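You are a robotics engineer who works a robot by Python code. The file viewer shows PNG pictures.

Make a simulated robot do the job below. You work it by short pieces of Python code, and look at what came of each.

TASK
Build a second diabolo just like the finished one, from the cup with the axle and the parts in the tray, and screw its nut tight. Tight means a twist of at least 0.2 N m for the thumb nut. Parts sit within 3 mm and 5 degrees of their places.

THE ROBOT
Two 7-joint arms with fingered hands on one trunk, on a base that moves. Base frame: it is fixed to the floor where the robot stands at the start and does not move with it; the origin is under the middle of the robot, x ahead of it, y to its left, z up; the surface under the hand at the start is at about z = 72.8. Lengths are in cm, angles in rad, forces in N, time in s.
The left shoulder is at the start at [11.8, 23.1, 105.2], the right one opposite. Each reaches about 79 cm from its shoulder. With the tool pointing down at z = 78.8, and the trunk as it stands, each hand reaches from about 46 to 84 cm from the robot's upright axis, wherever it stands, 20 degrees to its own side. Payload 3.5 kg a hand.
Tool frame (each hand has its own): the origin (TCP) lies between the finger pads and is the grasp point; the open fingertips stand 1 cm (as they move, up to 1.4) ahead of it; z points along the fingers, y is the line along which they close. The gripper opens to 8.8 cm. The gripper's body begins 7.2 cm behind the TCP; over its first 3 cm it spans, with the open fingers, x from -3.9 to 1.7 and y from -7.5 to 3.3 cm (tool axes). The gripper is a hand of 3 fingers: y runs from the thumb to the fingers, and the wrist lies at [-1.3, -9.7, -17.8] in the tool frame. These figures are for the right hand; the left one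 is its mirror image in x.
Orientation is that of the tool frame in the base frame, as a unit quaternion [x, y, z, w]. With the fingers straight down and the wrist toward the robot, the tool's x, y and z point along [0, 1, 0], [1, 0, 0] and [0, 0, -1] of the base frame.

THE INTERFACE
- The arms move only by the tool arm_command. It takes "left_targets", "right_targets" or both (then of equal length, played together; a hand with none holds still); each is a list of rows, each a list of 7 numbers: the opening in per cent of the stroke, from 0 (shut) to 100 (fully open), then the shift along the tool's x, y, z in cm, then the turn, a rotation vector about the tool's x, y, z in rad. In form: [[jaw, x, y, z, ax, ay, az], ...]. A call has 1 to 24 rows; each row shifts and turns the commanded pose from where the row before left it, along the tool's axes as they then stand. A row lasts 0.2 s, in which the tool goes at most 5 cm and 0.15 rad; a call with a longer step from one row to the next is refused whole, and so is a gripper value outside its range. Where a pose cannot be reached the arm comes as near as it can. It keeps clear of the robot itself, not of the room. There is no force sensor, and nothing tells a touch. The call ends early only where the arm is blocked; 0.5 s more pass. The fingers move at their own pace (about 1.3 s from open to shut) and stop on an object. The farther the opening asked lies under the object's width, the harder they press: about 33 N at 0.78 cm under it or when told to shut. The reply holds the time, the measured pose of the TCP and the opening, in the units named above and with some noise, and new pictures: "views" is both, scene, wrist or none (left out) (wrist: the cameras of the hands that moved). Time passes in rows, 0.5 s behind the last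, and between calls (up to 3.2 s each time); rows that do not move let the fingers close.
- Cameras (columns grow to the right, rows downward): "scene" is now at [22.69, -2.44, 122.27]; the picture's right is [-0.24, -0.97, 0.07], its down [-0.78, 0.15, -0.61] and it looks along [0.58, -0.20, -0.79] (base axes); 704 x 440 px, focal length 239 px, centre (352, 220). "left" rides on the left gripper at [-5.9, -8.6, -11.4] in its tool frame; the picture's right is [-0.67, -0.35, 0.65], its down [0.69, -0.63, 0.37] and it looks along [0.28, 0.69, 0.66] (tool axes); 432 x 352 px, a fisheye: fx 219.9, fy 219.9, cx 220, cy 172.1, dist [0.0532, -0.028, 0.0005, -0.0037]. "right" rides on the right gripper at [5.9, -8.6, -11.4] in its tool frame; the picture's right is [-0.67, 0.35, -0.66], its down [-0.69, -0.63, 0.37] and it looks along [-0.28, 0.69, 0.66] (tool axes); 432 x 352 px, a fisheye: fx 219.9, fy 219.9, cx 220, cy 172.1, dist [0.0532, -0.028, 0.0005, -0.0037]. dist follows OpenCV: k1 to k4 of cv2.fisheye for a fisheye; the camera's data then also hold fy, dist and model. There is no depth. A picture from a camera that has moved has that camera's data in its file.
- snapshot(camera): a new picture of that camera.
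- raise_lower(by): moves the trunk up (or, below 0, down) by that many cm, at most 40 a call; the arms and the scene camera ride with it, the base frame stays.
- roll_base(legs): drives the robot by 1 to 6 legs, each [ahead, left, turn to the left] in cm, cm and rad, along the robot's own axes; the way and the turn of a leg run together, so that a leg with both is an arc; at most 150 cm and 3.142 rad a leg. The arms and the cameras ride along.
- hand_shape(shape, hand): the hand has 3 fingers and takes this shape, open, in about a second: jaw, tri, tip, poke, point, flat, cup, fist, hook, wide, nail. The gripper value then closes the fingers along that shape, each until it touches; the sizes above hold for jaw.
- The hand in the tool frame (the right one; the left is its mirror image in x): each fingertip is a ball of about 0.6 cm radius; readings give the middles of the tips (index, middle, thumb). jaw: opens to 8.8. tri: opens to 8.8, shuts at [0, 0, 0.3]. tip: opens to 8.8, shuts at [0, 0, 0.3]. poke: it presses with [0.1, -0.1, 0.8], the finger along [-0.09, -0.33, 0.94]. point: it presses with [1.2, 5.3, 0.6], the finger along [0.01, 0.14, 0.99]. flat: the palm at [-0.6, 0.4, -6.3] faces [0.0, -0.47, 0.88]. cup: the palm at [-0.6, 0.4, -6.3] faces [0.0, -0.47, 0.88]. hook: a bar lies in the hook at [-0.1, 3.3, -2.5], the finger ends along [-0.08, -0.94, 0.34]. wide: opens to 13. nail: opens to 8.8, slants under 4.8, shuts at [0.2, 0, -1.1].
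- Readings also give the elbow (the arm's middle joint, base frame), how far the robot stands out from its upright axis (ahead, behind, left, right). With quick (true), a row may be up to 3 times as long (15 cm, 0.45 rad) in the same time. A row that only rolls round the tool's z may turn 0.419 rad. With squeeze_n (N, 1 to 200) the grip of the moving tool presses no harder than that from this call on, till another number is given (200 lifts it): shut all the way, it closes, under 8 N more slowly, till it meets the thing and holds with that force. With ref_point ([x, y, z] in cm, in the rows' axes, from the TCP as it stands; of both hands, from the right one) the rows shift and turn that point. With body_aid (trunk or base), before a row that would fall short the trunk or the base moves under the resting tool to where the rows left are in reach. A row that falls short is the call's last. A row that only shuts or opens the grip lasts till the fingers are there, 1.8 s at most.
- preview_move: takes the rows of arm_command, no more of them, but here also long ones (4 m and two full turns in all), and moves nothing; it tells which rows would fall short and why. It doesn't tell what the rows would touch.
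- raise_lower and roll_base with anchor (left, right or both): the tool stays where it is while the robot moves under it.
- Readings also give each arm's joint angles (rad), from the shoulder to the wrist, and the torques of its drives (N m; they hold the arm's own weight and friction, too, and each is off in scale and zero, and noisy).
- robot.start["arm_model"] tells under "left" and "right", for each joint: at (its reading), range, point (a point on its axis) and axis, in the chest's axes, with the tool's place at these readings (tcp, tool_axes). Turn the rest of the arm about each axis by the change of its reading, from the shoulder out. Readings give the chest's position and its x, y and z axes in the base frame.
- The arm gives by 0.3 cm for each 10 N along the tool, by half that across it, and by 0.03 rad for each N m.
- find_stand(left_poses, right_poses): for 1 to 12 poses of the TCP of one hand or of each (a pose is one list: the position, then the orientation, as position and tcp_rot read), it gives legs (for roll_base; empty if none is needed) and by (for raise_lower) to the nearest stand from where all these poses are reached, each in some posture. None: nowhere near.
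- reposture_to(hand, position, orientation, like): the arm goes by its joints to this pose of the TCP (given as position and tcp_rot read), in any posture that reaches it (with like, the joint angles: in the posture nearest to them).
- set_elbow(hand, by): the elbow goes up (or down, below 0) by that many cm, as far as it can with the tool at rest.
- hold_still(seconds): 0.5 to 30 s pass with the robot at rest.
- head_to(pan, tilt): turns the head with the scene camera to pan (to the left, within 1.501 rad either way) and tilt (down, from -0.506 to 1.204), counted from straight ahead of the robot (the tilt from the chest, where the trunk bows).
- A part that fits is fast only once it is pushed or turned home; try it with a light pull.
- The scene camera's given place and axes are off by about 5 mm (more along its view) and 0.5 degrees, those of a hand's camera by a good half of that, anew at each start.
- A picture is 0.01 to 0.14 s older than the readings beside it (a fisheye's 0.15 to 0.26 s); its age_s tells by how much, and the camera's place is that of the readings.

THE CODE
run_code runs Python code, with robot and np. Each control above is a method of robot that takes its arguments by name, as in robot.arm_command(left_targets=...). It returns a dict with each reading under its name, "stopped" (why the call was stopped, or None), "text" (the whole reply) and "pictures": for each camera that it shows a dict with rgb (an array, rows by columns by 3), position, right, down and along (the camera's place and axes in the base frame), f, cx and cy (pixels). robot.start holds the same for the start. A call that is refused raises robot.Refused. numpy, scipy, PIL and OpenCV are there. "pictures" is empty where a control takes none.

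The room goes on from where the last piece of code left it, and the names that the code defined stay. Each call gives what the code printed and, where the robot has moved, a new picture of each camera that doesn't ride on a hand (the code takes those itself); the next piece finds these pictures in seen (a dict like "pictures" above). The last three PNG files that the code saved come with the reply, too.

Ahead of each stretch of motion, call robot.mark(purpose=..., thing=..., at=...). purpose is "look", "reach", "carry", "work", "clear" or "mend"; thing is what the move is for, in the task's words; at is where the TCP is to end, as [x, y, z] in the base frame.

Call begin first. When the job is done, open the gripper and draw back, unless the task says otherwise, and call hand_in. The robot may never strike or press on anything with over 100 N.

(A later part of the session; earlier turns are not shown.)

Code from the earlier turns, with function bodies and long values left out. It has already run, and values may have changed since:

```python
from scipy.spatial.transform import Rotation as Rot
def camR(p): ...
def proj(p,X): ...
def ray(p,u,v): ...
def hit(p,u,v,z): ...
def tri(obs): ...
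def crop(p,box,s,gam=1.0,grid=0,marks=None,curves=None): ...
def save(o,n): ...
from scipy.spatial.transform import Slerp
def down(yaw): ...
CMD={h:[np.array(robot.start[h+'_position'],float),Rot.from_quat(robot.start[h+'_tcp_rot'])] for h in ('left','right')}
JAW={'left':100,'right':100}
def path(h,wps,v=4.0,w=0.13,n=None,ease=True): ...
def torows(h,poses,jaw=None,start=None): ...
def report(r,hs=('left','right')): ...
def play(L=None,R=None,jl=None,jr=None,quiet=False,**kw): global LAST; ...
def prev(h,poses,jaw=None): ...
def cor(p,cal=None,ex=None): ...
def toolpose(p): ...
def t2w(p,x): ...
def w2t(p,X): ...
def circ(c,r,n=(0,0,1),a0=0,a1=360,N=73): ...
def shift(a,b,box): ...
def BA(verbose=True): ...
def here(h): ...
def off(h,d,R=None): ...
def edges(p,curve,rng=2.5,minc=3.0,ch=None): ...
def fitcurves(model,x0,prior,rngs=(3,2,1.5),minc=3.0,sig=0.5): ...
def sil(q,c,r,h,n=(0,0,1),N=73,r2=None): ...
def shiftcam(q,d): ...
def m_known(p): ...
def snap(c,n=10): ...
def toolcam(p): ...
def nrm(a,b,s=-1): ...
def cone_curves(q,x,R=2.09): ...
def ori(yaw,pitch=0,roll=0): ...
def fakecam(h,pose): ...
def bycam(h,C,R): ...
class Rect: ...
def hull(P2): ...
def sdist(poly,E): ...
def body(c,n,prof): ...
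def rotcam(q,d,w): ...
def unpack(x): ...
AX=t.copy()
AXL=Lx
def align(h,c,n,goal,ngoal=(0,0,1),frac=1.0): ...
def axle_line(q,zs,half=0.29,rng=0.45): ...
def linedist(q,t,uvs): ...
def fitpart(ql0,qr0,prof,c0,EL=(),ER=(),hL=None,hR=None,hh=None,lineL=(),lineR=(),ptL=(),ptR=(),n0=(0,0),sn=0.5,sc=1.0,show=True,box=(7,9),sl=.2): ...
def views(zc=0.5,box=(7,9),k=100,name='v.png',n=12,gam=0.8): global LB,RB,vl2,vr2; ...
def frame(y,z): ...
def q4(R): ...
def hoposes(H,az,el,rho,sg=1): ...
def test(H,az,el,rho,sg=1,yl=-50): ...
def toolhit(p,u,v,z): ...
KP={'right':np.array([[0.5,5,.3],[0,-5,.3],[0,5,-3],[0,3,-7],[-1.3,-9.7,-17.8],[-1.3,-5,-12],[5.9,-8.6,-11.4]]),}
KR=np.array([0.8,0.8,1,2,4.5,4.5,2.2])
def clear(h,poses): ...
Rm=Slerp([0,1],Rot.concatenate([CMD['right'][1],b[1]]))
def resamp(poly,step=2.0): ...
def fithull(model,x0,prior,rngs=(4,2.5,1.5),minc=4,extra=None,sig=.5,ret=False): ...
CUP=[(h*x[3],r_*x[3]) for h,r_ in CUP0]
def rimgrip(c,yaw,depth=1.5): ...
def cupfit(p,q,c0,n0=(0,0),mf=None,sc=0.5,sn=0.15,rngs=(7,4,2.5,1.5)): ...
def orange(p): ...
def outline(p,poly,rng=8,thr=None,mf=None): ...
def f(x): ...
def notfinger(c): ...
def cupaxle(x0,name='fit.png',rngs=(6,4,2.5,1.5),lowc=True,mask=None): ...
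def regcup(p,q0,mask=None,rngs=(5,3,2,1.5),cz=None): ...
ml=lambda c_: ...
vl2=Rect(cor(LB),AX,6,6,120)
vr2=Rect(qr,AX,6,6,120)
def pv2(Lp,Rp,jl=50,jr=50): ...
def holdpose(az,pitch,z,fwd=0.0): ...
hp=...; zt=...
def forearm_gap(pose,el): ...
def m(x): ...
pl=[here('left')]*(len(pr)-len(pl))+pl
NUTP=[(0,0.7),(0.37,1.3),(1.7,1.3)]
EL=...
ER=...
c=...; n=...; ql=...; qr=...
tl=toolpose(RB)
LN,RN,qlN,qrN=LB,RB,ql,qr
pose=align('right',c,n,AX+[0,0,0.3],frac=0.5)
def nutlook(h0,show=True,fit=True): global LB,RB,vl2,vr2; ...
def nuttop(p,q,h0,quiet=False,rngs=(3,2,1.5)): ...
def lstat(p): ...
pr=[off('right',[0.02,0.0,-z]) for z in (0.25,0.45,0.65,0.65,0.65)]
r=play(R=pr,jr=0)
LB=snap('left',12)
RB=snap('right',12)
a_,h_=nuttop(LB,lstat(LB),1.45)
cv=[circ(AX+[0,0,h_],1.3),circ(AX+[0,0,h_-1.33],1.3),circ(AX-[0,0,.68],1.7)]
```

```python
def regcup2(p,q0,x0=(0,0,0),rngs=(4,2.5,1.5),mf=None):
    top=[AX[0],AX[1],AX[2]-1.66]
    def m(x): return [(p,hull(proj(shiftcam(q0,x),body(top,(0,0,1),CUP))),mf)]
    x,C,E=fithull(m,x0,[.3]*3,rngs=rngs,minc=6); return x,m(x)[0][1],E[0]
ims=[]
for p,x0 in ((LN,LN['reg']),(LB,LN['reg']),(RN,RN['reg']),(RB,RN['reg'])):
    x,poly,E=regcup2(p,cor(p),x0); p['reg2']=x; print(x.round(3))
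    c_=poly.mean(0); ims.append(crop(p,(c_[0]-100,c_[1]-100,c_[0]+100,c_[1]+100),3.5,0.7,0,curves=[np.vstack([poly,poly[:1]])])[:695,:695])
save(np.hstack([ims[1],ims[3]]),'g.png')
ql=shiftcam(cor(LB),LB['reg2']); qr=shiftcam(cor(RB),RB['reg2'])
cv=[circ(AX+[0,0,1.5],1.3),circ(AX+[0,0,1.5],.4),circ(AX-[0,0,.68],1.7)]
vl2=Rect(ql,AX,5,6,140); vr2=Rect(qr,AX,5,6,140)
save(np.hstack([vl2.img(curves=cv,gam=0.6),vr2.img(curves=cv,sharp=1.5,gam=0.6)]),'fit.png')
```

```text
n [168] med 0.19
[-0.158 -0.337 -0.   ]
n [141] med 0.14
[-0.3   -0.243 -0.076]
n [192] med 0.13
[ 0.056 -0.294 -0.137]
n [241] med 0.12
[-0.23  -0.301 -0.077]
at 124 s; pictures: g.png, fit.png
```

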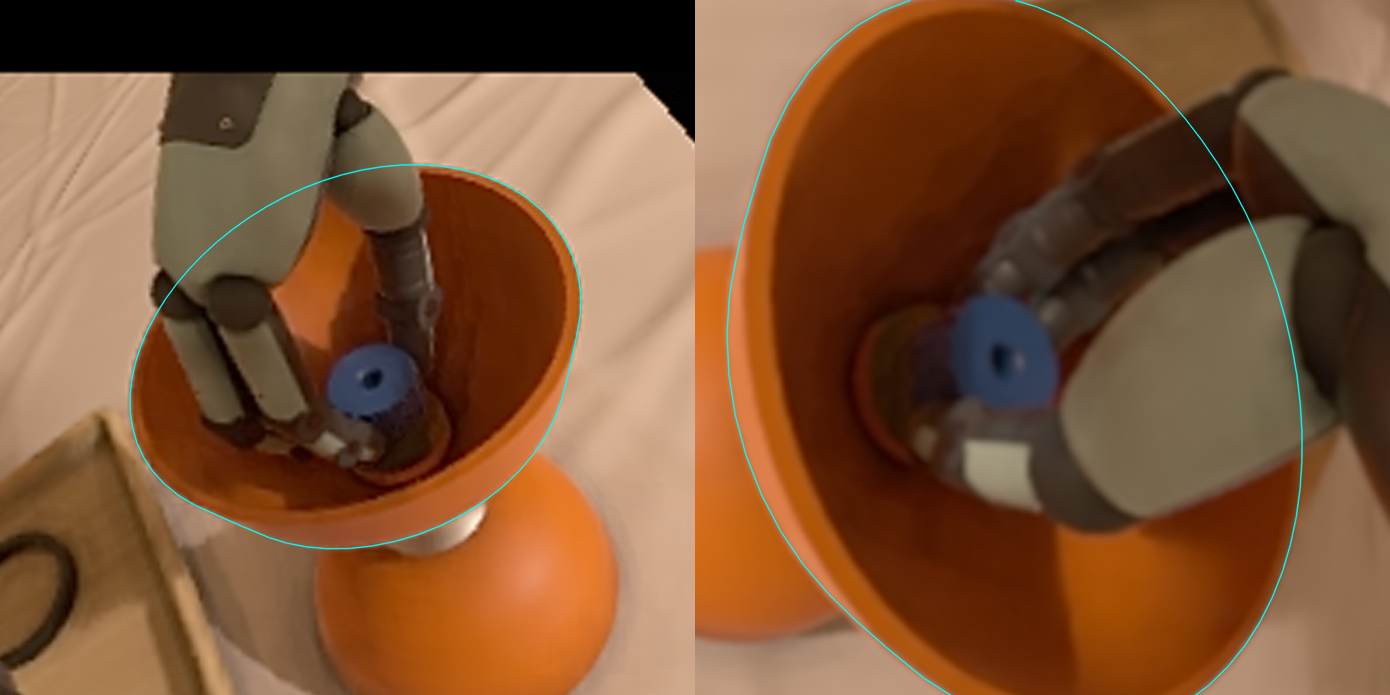

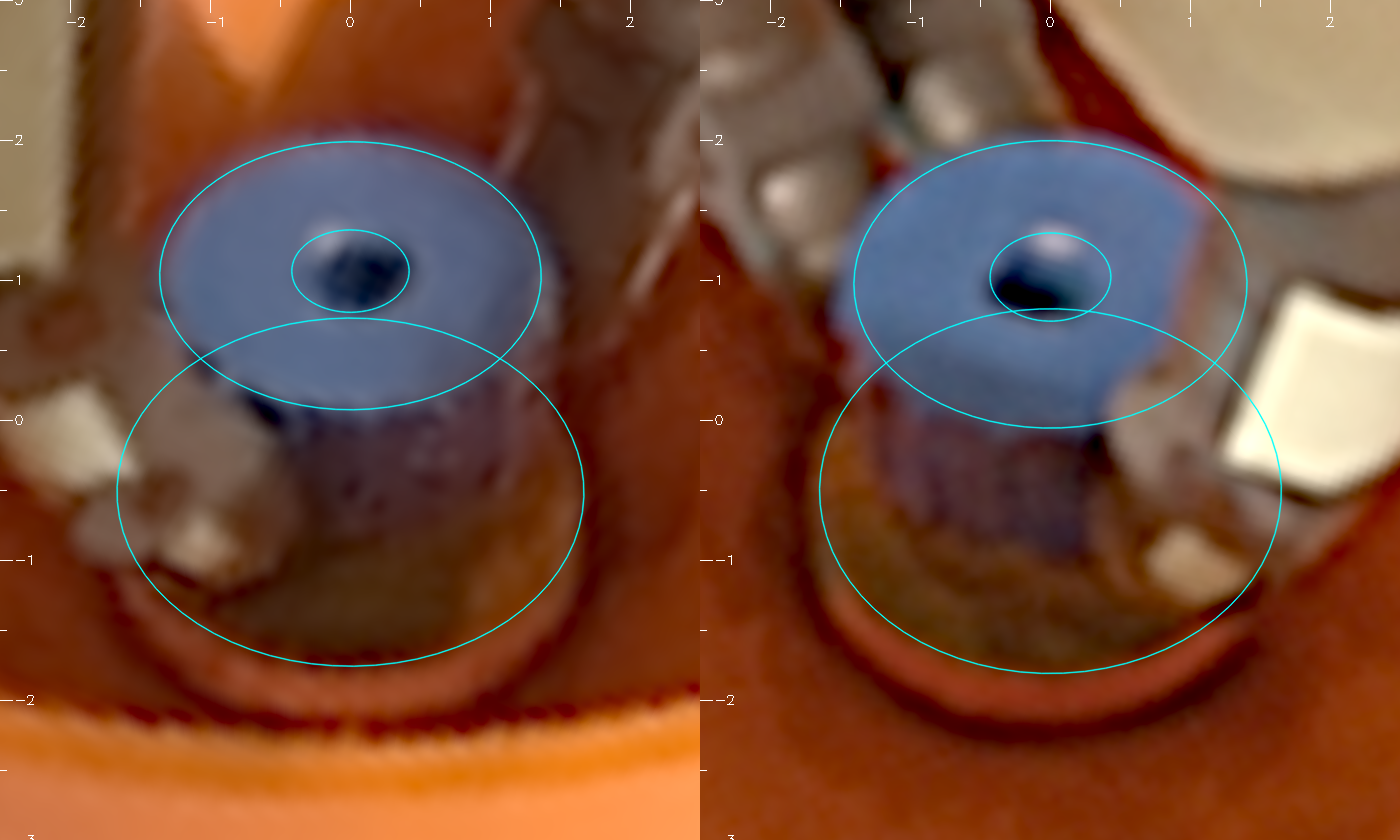

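```python
print(shift(RN,RB,(203,203,228,232)))
def holdpose(az,pitch,z,c=(51.85,-27.38)):
    zt=np.array([np.cos(np.radians(az))*np.cos(np.radians(pitch)),np.sin(np.radians(az))*np.cos(np.radians(pitch)),-np.sin(np.radians(pitch))])
    R=frame([-np.sin(np.radians(az)),np.cos(np.radians(az)),0],zt); return (np.array([c[0],c[1],z]),R)
hp=holdpose(-75,25,75.8); zt=hp[1].apply([0,0,1]); preh=(hp[0]-10.5*zt,hp[1])
Rm=Slerp([0,1],Rot.concatenate([CMD['left'][1],hp[1]]))
pl=path('left',[((47,-13.5,85),Rm(0.5)),preh],v=2.5,w=0.13)
def gapd(h,poses): return min((np.hypot(np.maximum(np.hypot(*(X[:,:2]-AX[:2]).T)-6.4,0),np.maximum(X[:,2]-87.3,0))-KR).min() for X in [t_+T_.apply(KP[h]) for t_,T_ in poses])
print(len(pl),preh[0],clear('left',pl),gapd('left',pl),pv2(pl+[hp],[here('right')],80,0))
print(pv2(pl[::3]+[hp],[here('right')]*6+[(CMD['right'][0],down(y)) for y in range(75,-91,-15)],80,0))
```

```text
Traceback (most recent call last):
  File "code86", line 2, in <module>
    print(shift(RN,RB,(203,203,228,232)))
          ~~~~~^^^^^^^^^^^^^^^^^^^^^^^^^
  File "code13", line 6, in shift
    w=np.eye(2,3,dtype=np.float32); cv2.findTransformECC(A,B,w,cv2.MOTION_TRANSLATION); return w[:,2]
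                                    ~~~~~~~~~~~~~~~~~~~~^^^^^^^^^^^^^^^^^^^^^^^^^^^^^^
cv2.error: OpenCV(4.12.0) /io/opencv/modules/video/src/ecc.cpp:574: error: (-7:Iterations do not converge) NaN encountered. in function 'findTransformECC'
at 124 s; pictures: none, as the robot has not moved
```

```python
def holdpose(az,pitch,z,c=(51.85,-27.38)):
    zt=np.array([np.cos(np.radians(az))*np.cos(np.radians(pitch)),np.sin(np.radians(az))*np.cos(np.radians(pitch)),-np.sin(np.radians(pitch))])
    R=frame([-np.sin(np.radians(az)),np.cos(np.radians(az)),0],zt); return (np.array([c[0],c[1],z]),R)
hp=holdpose(-75,25,75.8); zt=hp[1].apply([0,0,1]); preh=(hp[0]-10.5*zt,hp[1])
Rm=Slerp([0,1],Rot.concatenate([CMD['left'][1],hp[1]]))
pl=path('left',[((47,-13.5,85),Rm(0.5)),preh],v=2.5,w=0.13)
def gapd(h,poses): return min((np.hypot(np.maximum(np.hypot(*(X[:,:2]-AX[:2]).T)-6.4,0),np.maximum(X[:,2]-87.3,0))-KR).min() for X in [t_+T_.apply(KP[h]) for t_,T_ in poses])
print(len(pl),preh[0],clear('left',pl),gapd('left',pl),pv2(pl+[hp],[here('right')],80,0))
print(pv2(pl[::4]+[hp],[here('right')]*6+[(CMD['right'][0],down(y)) for y in range(75,-91,-15)],80,0))
save(np.hstack([crop(p_,(180,180,250,260),8,0.6,10) for p_ in (RN,RB)]),'r.png')
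```

```text
11 [ 49.38701798 -18.18802597  80.23749175] {'bed': 4.6, 'axle': 9.5, 'fin': 23.5, 'cup': 10.2} 3.377890206502218 ['every row is in reach']
['right hand would fall short: row 18 (row 18: joint 3, 7 at its end (1 is at the shoulder); short by 0.1 cm and 0.07 rad; another posture of the arm reaches the last pose; with body_aid the robot looks for a place from which the rows are in reach)']
at 124 s; pictures: scene, r.png
```

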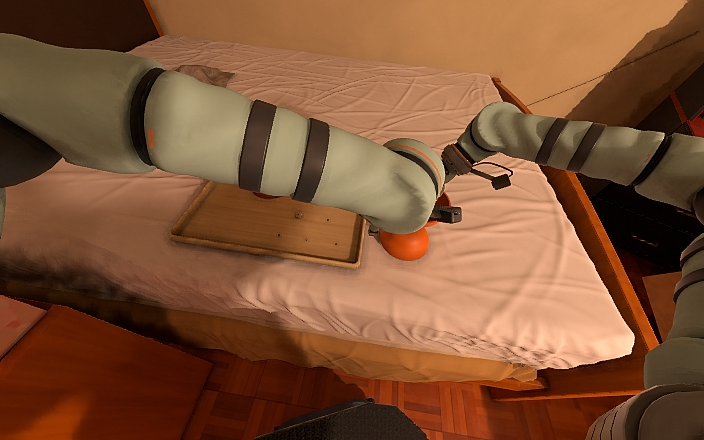

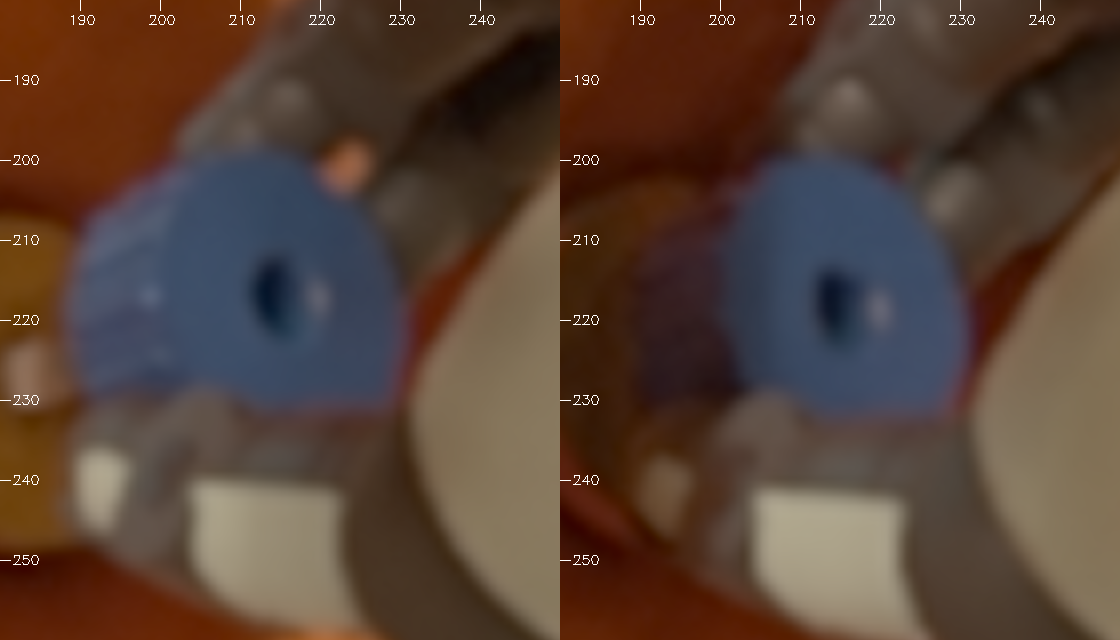

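```python
robot.mark(purpose='reach',thing='cup with the axle',at=hp[0].tolist())
r=play(L=pl,jl=np.linspace(40,100,len(pl))); print(r['left_elbow'])
r=robot.hand_shape(shape='wide',hand='left'); LAST=r; JAW['left']=100; print(r['left_fingertips'],r['left_finger_gap'],r['right_fingertips'])
LB=snap('left',12); RB=snap('right',12); q0=cor(LB); z0=AX[2]-AXL
def m(x):
    low=body([AX[0]+x[0],AX[1]+x[1],z0+x[2]],(0,0,-1),CUP); t_=proj(q0,[AX[0],AX[1],z0])[0]
    return [(LB,hull(proj(q0,low)),lambda c:np.linalg.norm(c-t_,axis=1)>30)]
x,C,E=fithull(m,[0.2,0.25,0],[.3,.3,.15],rngs=(6,4,2.5,1.5),minc=8); print(x.round(2),C.round(2))
print('cup top in tool',w2t(LB,[AX[0]+x[0],AX[1]+x[1],z0+x[2]]),'tool-cmd',toolpose(LB)[0]-CMD['left'][0]); XC=x
save(crop(LB,(0,0,432,352),3,0.7,20,curves=[np.vstack([m(x)[0][1]]*2)]),'l.png')
```

```text
left pos [ 49.49 -18.09  80.35] err [0.1  0.1  0.11] rot err [ 0.004  0.002 -0.004] gap 8.3 q [1.253, 0.328, -1.306, 1.833, 0.209, -1.346, 3.004]
t 126.6 stopped None
[36.83, 24.36, 87.06]
[[-0.54, 7.22, -1.31], [0.87, 6.92, -1.01], [0.14, -6.98, -1.17]] 12.77 [[0.58, 1.31, 0.29], [-0.89, 1.15, 0.23], [-0.03, -1.78, 0.28]]
n [103] med 0.16
[ 0.21  0.07 -0.08] [0.02 0.02 0.03]
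cup top in tool [-1.98867648  0.05396872  9.91114115] tool-cmd [0.09153547 0.09761041 0.02247493]
at 127 s; pictures: scene, l.png
```

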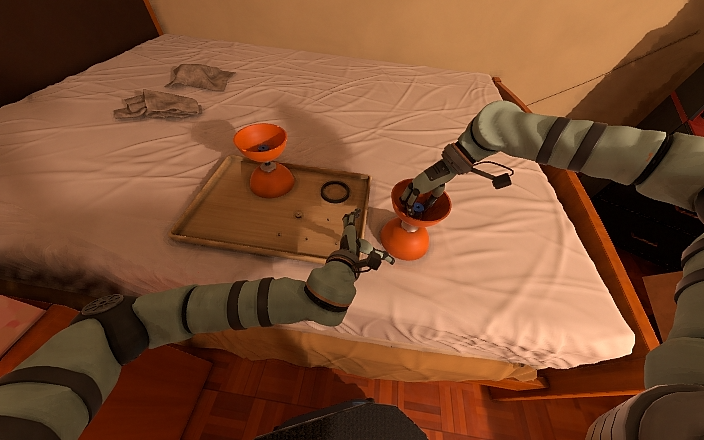

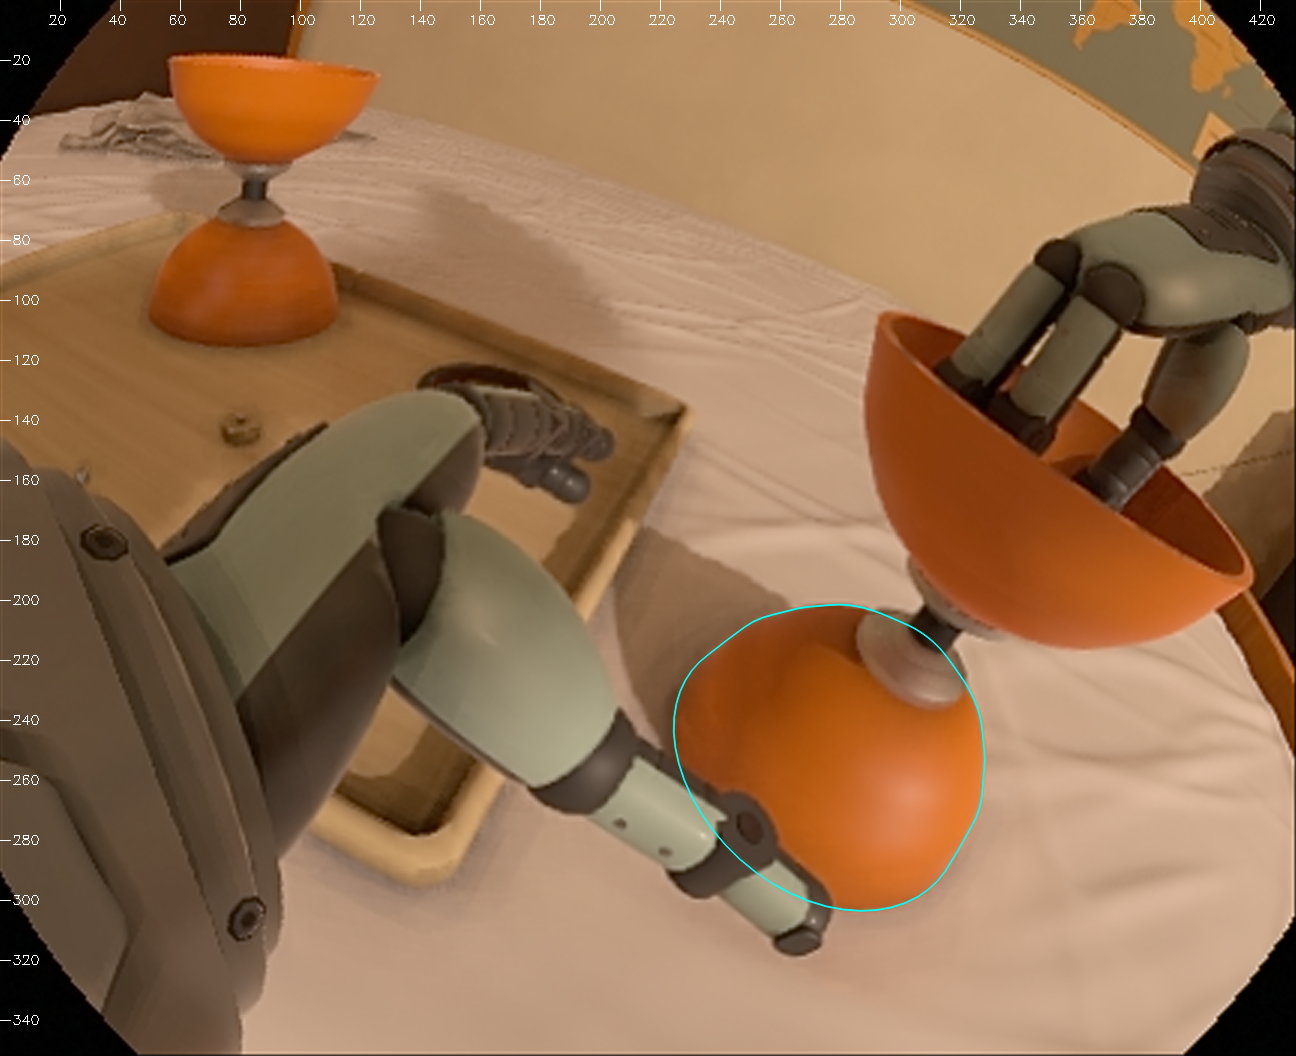

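```python
hp=holdpose(-75,25,75.3,c=(51.95+0.1,-27.66-0.35))
pl=path('left',[hp],v=2.2); pv=pv2(pl,[here('right')],100,0); print(len(pl),pv)
if pv[0].startswith('every'):
    r=play(L=pl+[pl[-1]],jl=100); print(r['left_fingertips'],r['left_elbow'])
    LB=snap('left',12); q0=cor(LB)
    def m(x):
        low=body([AX[0]+x[0],AX[1]+x[1],z0+x[2]],(0,0,-1),CUP); t_=proj(q0,[AX[0],AX[1],z0])[0]
        return [(LB,hull(proj(q0,low)),lambda c:(np.linalg.norm(c-t_,axis=1)>36))]
    x,C,E=fithull(m,XC,[.2,.2,.15],rngs=(6,4,2.5,1.5),minc=8); print(x.round(2),C.round(2))
    cc=np.array([AX[0]+x[0],AX[1]+x[1],z0+x[2]]); print('cup top in tool',w2t(LB,cc))
    for tp in t2w(LB,LB['tips']):
        h=cc[2]-tp[2]; rr=np.hypot(*(tp-cc)[:2]); print(round(h,2),round(rr,2),round(rr-np.interp(h,*np.array(CUP).T),2),np.degrees(np.arctan2(*(tp-cc)[[1,0]])).round())
    save(crop(LB,(0,0,432,352),3,0.7,20,curves=[np.vstack([m(x)[0][1]]*2)]),'l.png')
```

```text
7 ['every row is in reach']
left pos [ 51.89 -27.82  75.32] err [-0.16  0.19  0.02] rot err [ 0.002 -0.    -0.004] gap 12.95 q [1.255, -0.03, -1.279, 1.257, -0.002, -1.061, 2.948]
t 129.3 stopped None
[[-0.49, 6.95, -1.19], [0.91, 7.15, -1.08], [-0.04, -6.92, -1.34]] [33.97, 14.13, 85.62]
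n [182] med 0.13
[ 0.24 -0.04 -0.18] [0.01 0.01 0.01]
cup top in tool [-2.17324662  0.02894142 -1.14000764]
1.49 6.96 2.79 21.0
2.81 7.23 2.0 25.0
1.85 7.03 2.54 -174.0
at 129 s; pictures: scene, l.png
```

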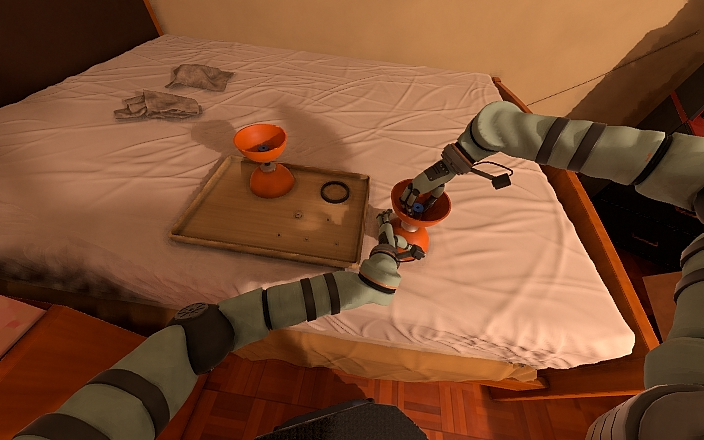

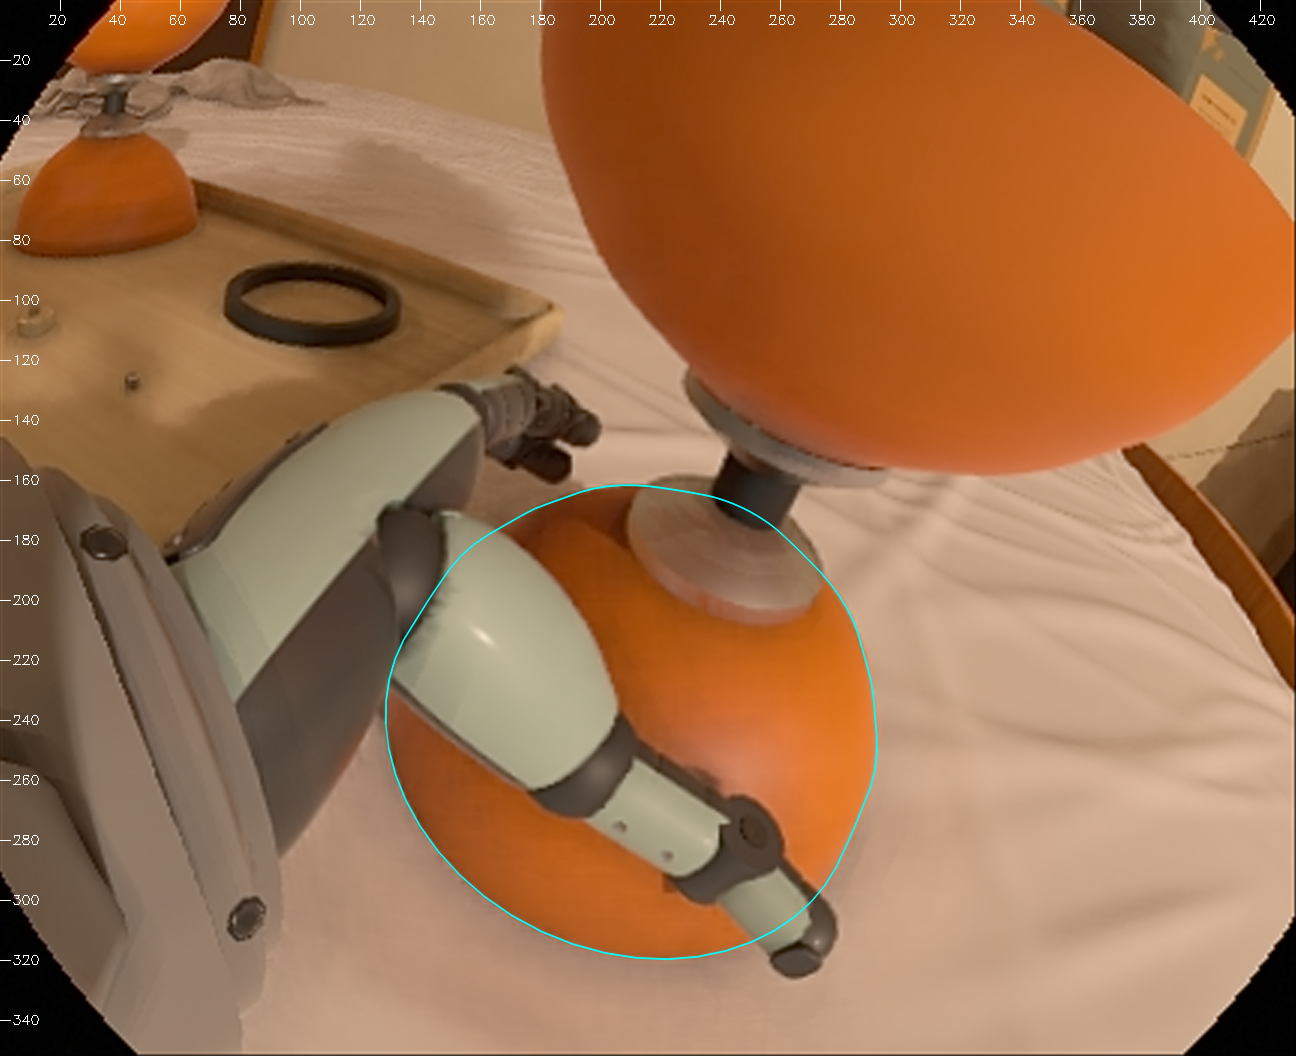

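```python
LP=LB
robot.mark(purpose='work',thing='cup with the axle',at=hp[0].tolist())
r=play(L=[here('left')]*2,jl=[85,55],squeeze_n=8); print(r['left_fingertips'],r['right_fingertips'],r['right_position'],r['right_joint torques'])
LB=snap('left',12); RB=snap('right',12); q0=cor(LB)
x,C,E=fithull(m,x,[.2,.2,.15],rngs=(6,4,2.5,1.5),minc=8); print(x.round(2),C.round(2))
cc=np.array([AX[0]+x[0],AX[1]+x[1],z0+x[2]]); print('cup top in tool',w2t(LB,cc))
for tp in t2w(LB,LB['tips']):
    h=cc[2]-tp[2]; rr=np.hypot(*(tp-cc)[:2]); print(round(h,2),round(rr,2),round(rr-np.interp(h,*np.array(CUP).T),2),np.degrees(np.arctan2(*(tp-cc)[[1,0]])).round())
save(np.hstack([crop(p_,(120,90,330,340),3.3,0.7,20) for p_ in (LP,LB)]),'l.png')
save(crop(RB,(160,170,260,270),8,0.6,10),'r.png')
```

```text
left pos [ 52.04 -27.74  75.33] err [-0.01  0.27  0.03] rot err [ 0.004 -0.002 -0.004] gap 10.5 q [1.255, -0.028, -1.278, 1.26, 0.0, -1.066, 2.946]
t 130.8 stopped None
[[-0.47, 5.18, 0.09], [0.86, 6.01, -0.2], [0.03, -6.03, -0.4]] [[0.58, 1.31, 0.29], [-0.89, 1.15, 0.23], [-0.03, -1.78, 0.28]] [51.84, -27.34, 84.18] [10.08, 4.51, 5.35, -0.71, 0.19, 0.17, 0.02]
n [190] med 0.13
[ 0.25  0.07 -0.  ] [0.01 0.01 0.01]
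cup top in tool [-2.16431424 -0.00537253 -1.21624484]
2.07 5.21 0.52 10.0
3.15 6.03 0.56 18.0
2.35 6.02 1.11 -167.0
at 131 s; pictures: scene, l.png, r.png
```

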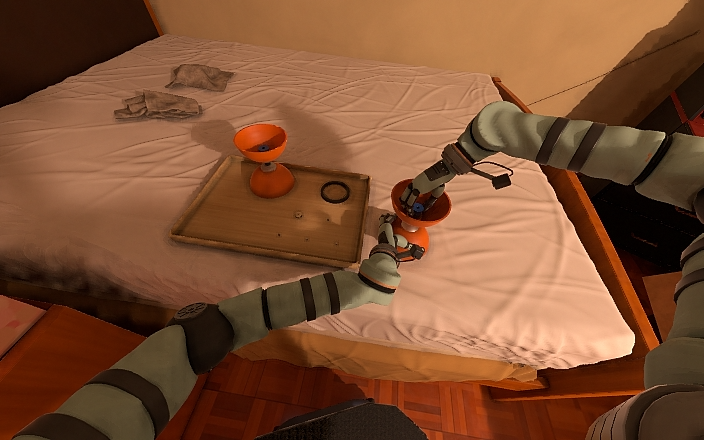

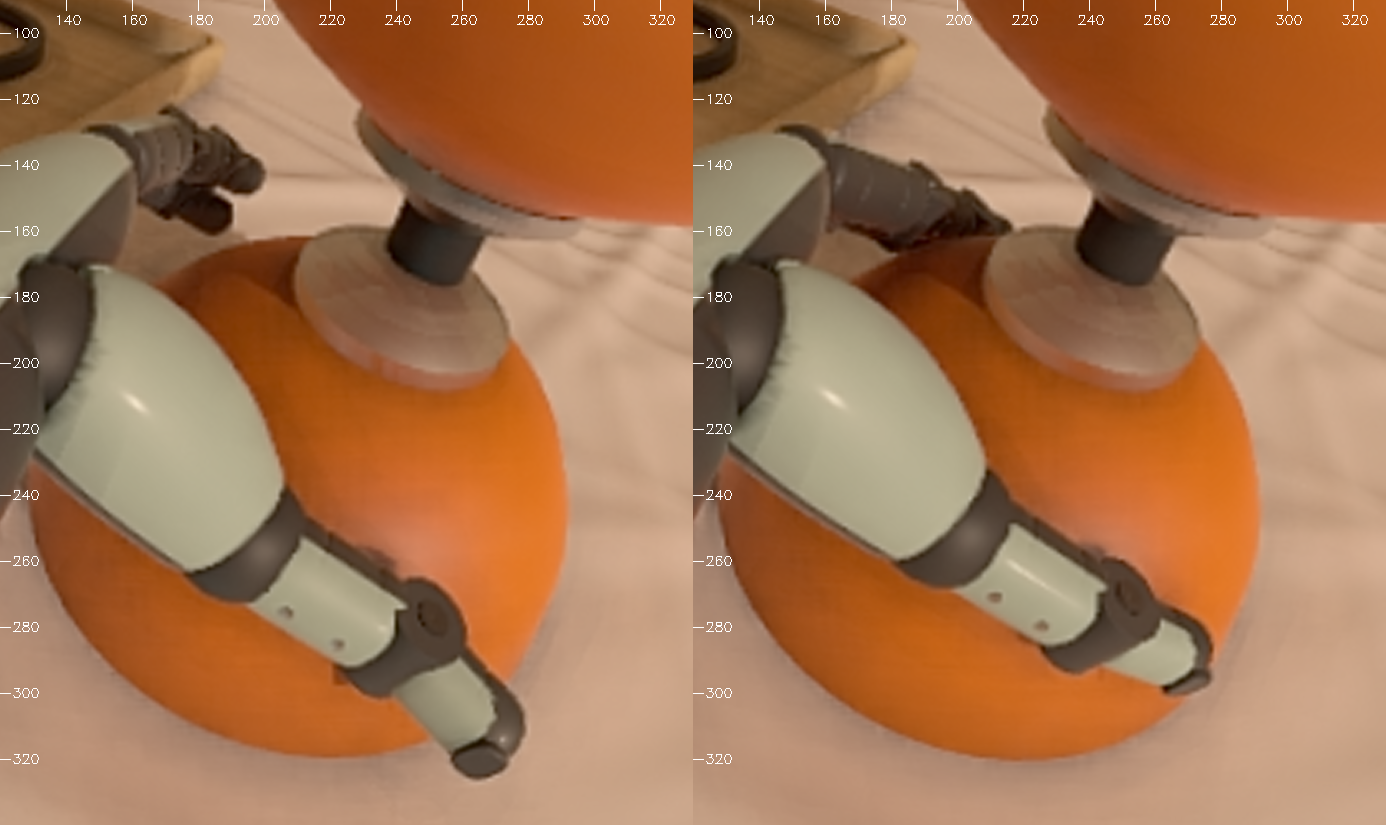

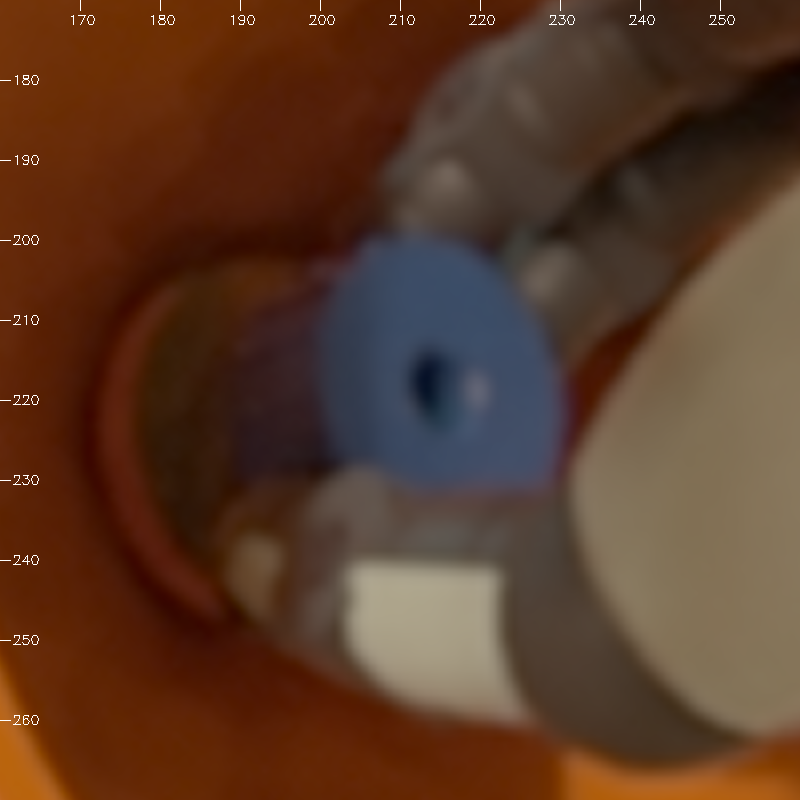

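```python
NREF=np.array([-0.03,-0.10,0.5])
def roll(angles,jaw,dz_after=0,quiet=False,**kw):
    """pure rolls of the right tool about the nut's axis; angle>0 is clockwise from above; a tuple row is (jaw, dz)"""
    global LAST
    rows=[]; js=list(jaw) if np.ndim(jaw) else [jaw]*len(angles); p,R=here('right')
    for a,j in zip(angles,js):
        if isinstance(a,tuple): rows.append([float(j),0,0,float(a[0]),0,0,0]); p=p+R.apply([0,0,a[0]])
        else:
            rows.append([float(j),0,0,0,0,0,float(a)]); c=p+R.apply(NREF); R=R*Rot.from_rotvec([0,0,a]); p=c-R.apply(NREF)
    r=robot.arm_command(right_targets=rows,ref_point=NREF.tolist(),views='none',**kw); LAST=r
    CMD['right']=[p,R]; JAW['right']=js[-1]
    if r['stopped']: print('STOPPED',r['text'])
    if not quiet: report(r,['right']); print('yaw',yawof(R).round(1),'tips',r['right_fingertips'],'tau',r['right_joint torques'],'elbow',r['right_elbow'],'| left',r['left_position'],r['left_fingertips'],r['left_joint torques'][4:])
    return r
def yawof(R): y=R.apply([0,1,0]); return np.degrees(np.arctan2(y[1],y[0]))
def ramp(total,step=0.36):
    n=int(np.ceil(abs(total)/step))+1; w=np.ones(n); w[0]=w[-1]=0.5; return list(w/w.sum()*total)
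def nuth(p,name=None,h0=2.1):
    q0=cor(p); x,_,_=regcup2(p,q0,RN['reg']); q=shiftcam(q0,x); W0=AX-[0,0,.68]
    v=Rect(q,AX); dh=np.r_[v.d[:2],0]; dh/=np.linalg.norm(dh)
    def arc(c,r_,a0,a1):
        t=np.radians(np.linspace(a0,a1,40)); return c+r_*(np.outer(np.cos(t),-dh)+np.outer(np.sin(t),v.r))
    pb=dict(p); im=p['rgb']; pb['rgb']=(255*(im[...,2]/(im[...,0]+im[...,2]+10)))[...,None]
    def C3(y):
        w=W0+v.r*y[0]+[0,0,y[1]]; n_=w+v.r*y[2]+[0,0,y[3]]
        return [(p,arc(w,1.7,-80,25)),(p,arc(w-[0,0,.48],1.7,-60,25)),(p,arc(n_,1.3,-100,10)),(pb,arc(n_,1.3,150,185))]
    y,e,n_=fitcurves(lambda y:[(pp,proj(q,c),None) for pp,c in C3(y)],[0,0,0,h0],[.2,.2,.1,.3],rngs=(2.5,1.5,1.2),minc=1.5)
    im=v.__class__(q,AX,5,6,110).img(curves=[c for _,c in C3(y)],sharp=1.5,gam=0.6)
    print('nut top over washer %.3f'%y[3],'lat',y[2].round(2),'washer',y[:2].round(2),'e',round(e,2),n_,'reg',x.round(2))
    return y[3],im
h_,im0=nuth(RB)
robot.mark(purpose='work',thing='thumb nut',at=CMD['right'][0].tolist())
r=roll([(0.06,)]+ramp(np.radians(155),0.3)+[0],0,squeeze_n=15)
RB=snap('right',12); LB=snap('left',8); h_,im1=nuth(RB)
save(np.hstack([im0,im1]),'r.png'); save(crop(LB,(120,60,400,340),3,0.7,20),'l.png')
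```

```text
n [248] med 0.24
nut top over washer 2.311 lat -0.03 washer [-0.06 -0.07] e 0.56 160 reg [-0.2  -0.3  -0.11]
right pos [ 51.92 -27.55  84.1 ] err [-0.12  0.03  0.18] rot err [0.002 0.    0.001] gap 1.1 q [2.232, 1.183, -2.094, 2.089, 1.861, -1.772, 3.011]
t 133.8 stopped None
yaw -65.0 tips [[0.46, 1.14, 0.34], [-0.96, 1.12, 0.27], [0.05, -1.27, 0.2]] tau [10.98, 0.59, 4.25, -1.08, 0.36, -0.24, -0.04] elbow [33.63, -40.13, 117.35] | left [51.99, -27.85, 75.44] [[-0.51, 4.85, 0.18], [0.94, 5.77, -0.12], [-0.11, -5.69, -0.31]] [-0.08, 0.05, -0.07]
n [111] med 0.46
nut top over washer 2.092 lat -0.04 washer [ 0.18 -0.14] e 0.48 112 reg [ 0.07 -0.07 -0.21]
at 134 s; pictures: scene, r.png, l.png
```

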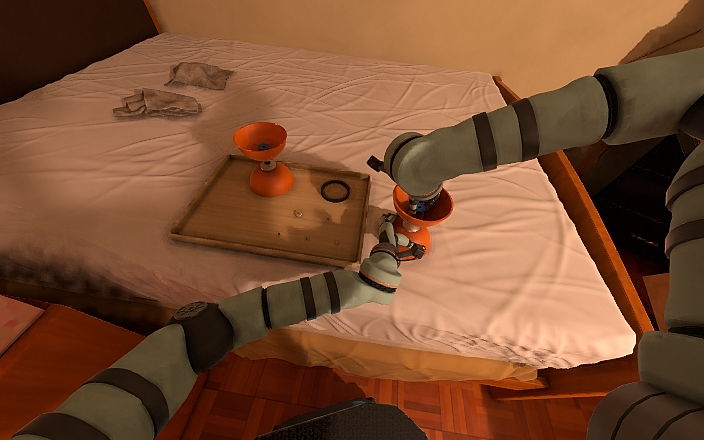

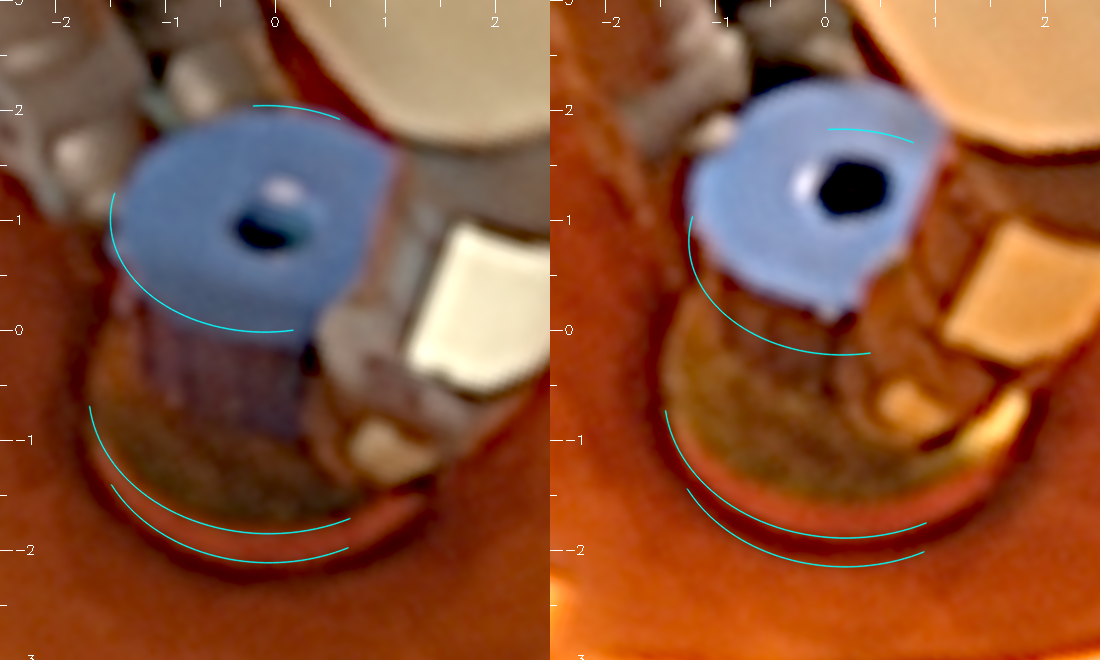

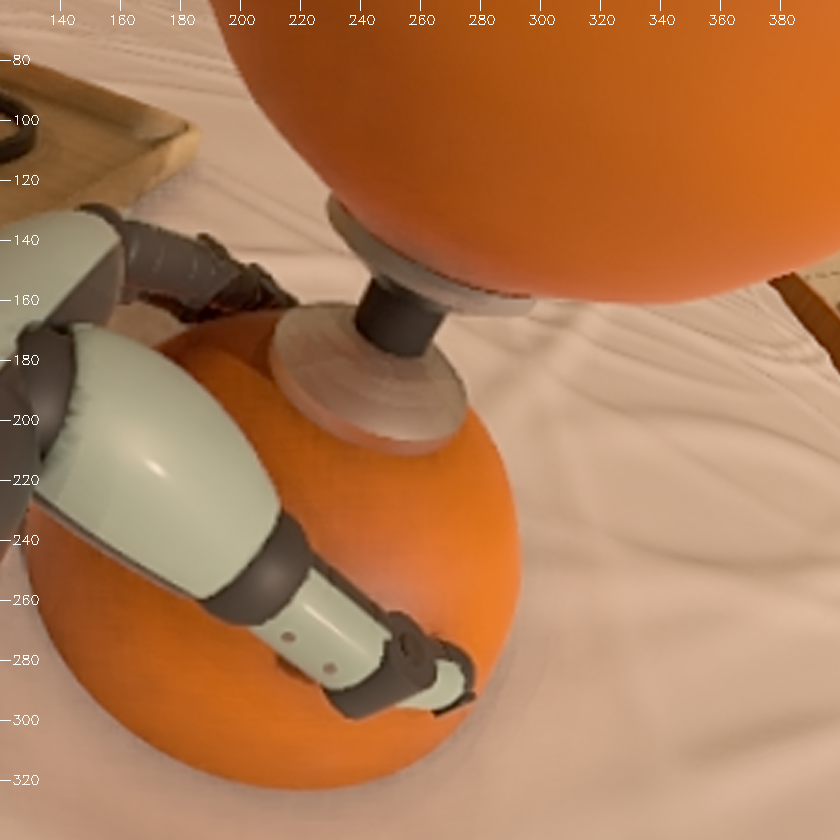

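```python
qt=toolcam(RB)
save(np.hstack([crop(p_,(175,180,250,265),9,0.55,10,marks=proj(qt,p_['tips'])) for p_ in (RN,RB)]),'r.png')
SB=snap('scene',10); save(Rect(cor(SB),AX+[0,0,1],10,10,80).img(gam=0.6),'s.png')
print(LAST['text'])
```

```text
time: 133.8
left_position: [51.99, -27.85, 75.44]
left_tcp_rot: [0.516, 0.668, -0.327, 0.425]
left_finger_gap: 9.98
left_shape: wide
left_fingertips: [[-0.51, 4.85, 0.18], [0.94, 5.77, -0.12], [-0.11, -5.69, -0.31]]
left_joint angles: [1.26, -0.026, -1.276, 1.269, 0.007, -1.07, 2.939]
left_joint torques: [9.63, -1.72, 3.82, 2.92, -0.08, 0.05, -0.07]
left_elbow: [33.95, 14.32, 85.2]
right_position: [51.92, -27.55, 84.1]
right_tcp_rot: [0.976, 0.217, 0.006, 0.002]
right_finger_gap: 1.1
right_shape: jaw
right_fingertips: [[0.46, 1.14, 0.34], [-0.96, 1.12, 0.27], [0.05, -1.27, 0.2]]
right_joint angles: [2.232, 1.183, -2.094, 2.089, 1.861, -1.772, 3.011]
right_joint torques: [10.98, 0.59, 4.25, -1.08, 0.36, -0.24, -0.04]
right_elbow: [33.63, -40.13, 117.35]
right joints allow a turn about the tool's z of: [0.0, -1.571]
trunk travel left (down, up): [-12.5, 33.0]
robot x, y, heading: [-0.21, -0.09, 0.004]
stands out: [58.5, 23.8, 31.1, 48.0]
chest position: [6.07, -0.09, 103.67]
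chest axes: [[0.9575, 0.0004, -0.2884], [-0.0001, 1.0, 0.0011], [0.2884, -0.001, 0.9575]]
head pan, tilt: [-0.255, 0.628]
at 134 s; pictures: r.png, s.png
```

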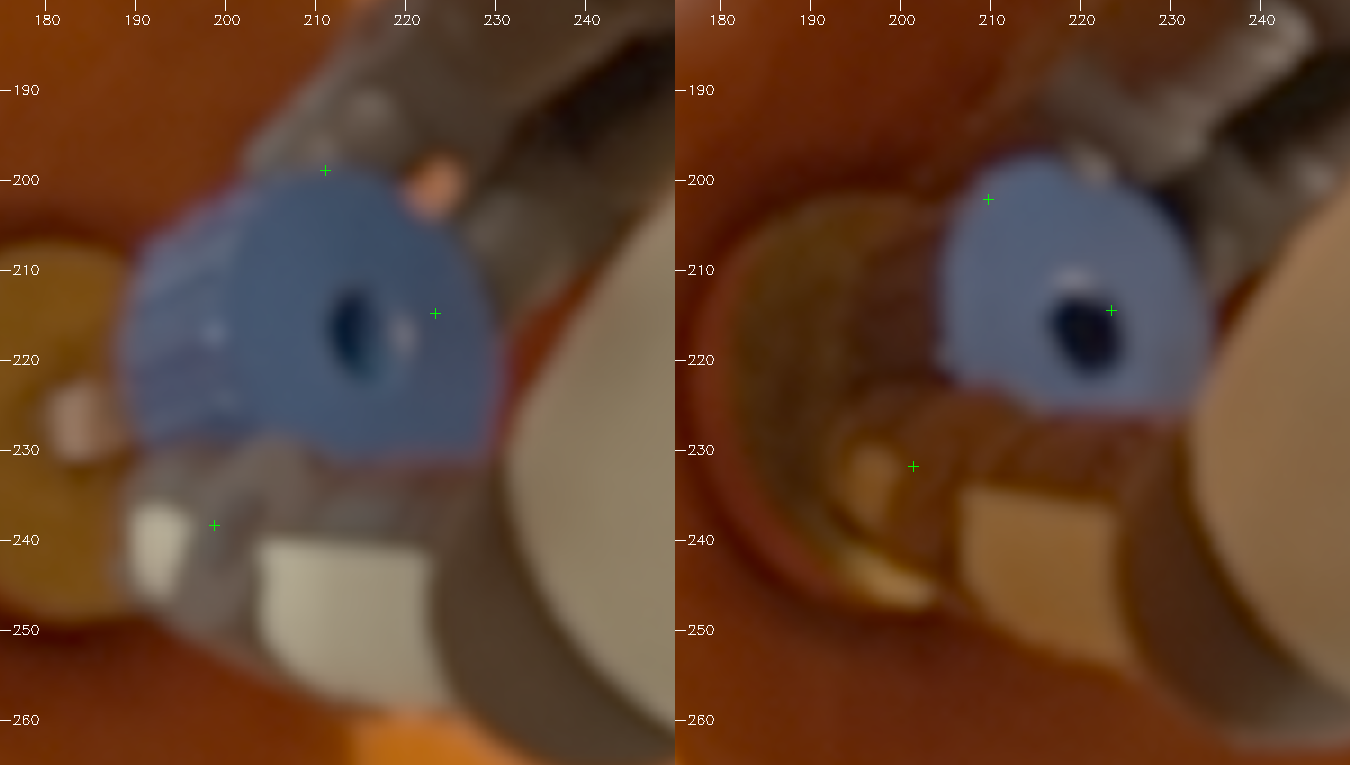

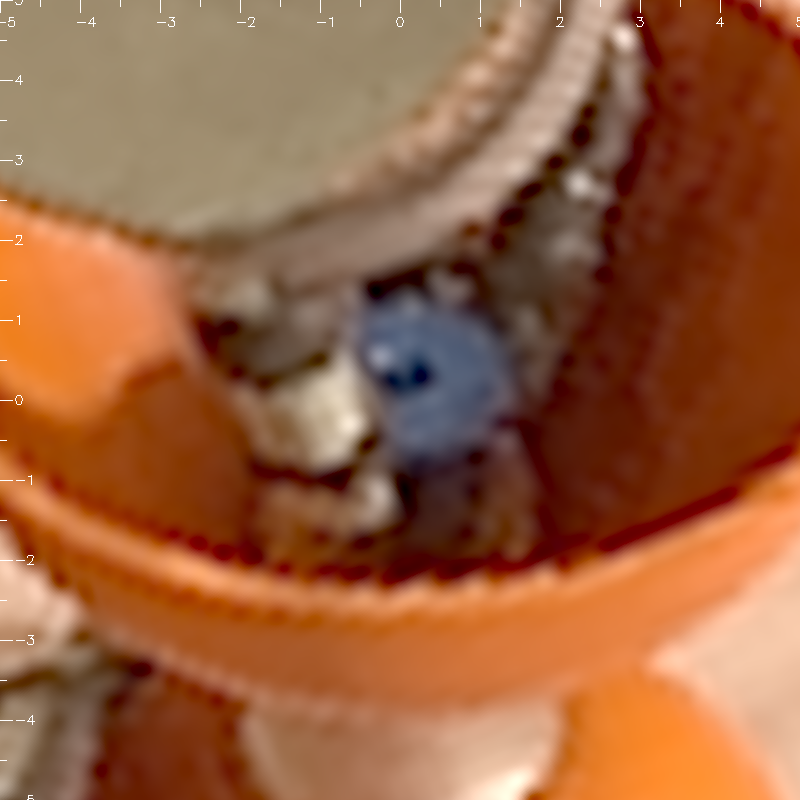

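```python
def fitdia(p,x0=(0.2,0.1,0),tilt=0.02,rngs=(7,4,2.5,1.5),low=True,minc=6,skip=30):
    q0=cor(p)
    def m(x):
        n=nrm(x[3],x[4],1); b=np.array([AX[0]+x[0],AX[1]+x[1],AX[2]-AXL+x[2]]); t_=proj(q0,b+1.8*n)[0]
        mf=lambda c:np.linalg.norm(c-t_,axis=1)>skip
        return [(p,hull(proj(q0,body(b+3.55*n,n,CUP))),mf if low else None)]+([(p,hull(proj(q0,body(b,-n,CUP))),mf)] if low else [])
    x,C,E=fithull(m,[*x0,0,0],[.4,.4,.3,tilt,tilt],rngs=rngs,minc=minc); print(x.round(3))
    return x,[np.vstack([pl_]*2) for _,pl_,_ in m(x)]
xr,cr=fitdia(RB,(0,0.1,0.2),tilt=0.005,low=False,rngs=(8,5,3,2,1.5))
nt_=np.array([AX[0]+xr[0],AX[1]+xr[1],AX[2]+xr[2]]); print('axle tip in right tool',w2t(RB,nt_).round(2),'tool',toolpose(RB)[0].round(2))
xl,cl=fitdia(LB,(0.25,0.07,0),skip=45); print('left tool',toolpose(LB)[0].round(2))
xl0,_=fitdia(LP,(0.25,0.07,0),skip=45); print('left tool',toolpose(LP)[0].round(2))
xr0,_=fitdia(RN,(0,0.3,0.1),tilt=0.005,low=False); print('RN axle tip in right tool',w2t(RN,AX+xr0[:3]).round(2),'tool',toolpose(RN)[0].round(2),RN['cmd'][0].round(2),RB['cmd'][0].round(2))
save(np.hstack([crop(RB,(100,80,340,352),3,0.7,20,curves=cr),crop(LB,(120,60,400,332),3,0.7,20,curves=cl)]),'g.png')
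```

```text
n [224] med 0.22
[-0.127 -0.16   0.14  -0.014 -0.003]
axle tip in right tool [-0.13  0.18  1.02] tool [ 51.73 -27.58  84.28]
n [185, 192] med 0.23
[-0.083 -0.01   0.033  0.001 -0.001]
left tool [ 52.   -27.74  75.46]
n [192, 179] med 0.24
[ 0.244 -0.033 -0.153  0.001 -0.001]
left tool [ 52.07 -27.78  75.29]
n [191] med 0.11
[-0.077  0.272  0.14   0.002  0.002]
RN axle tip in right tool [-0.1   0.06  3.1 ] tool [ 51.65 -27.42  86.36] [ 51.8  -27.63  86.2 ] [ 52.04 -27.58  83.92]
at 134 s; pictures: g.png
```

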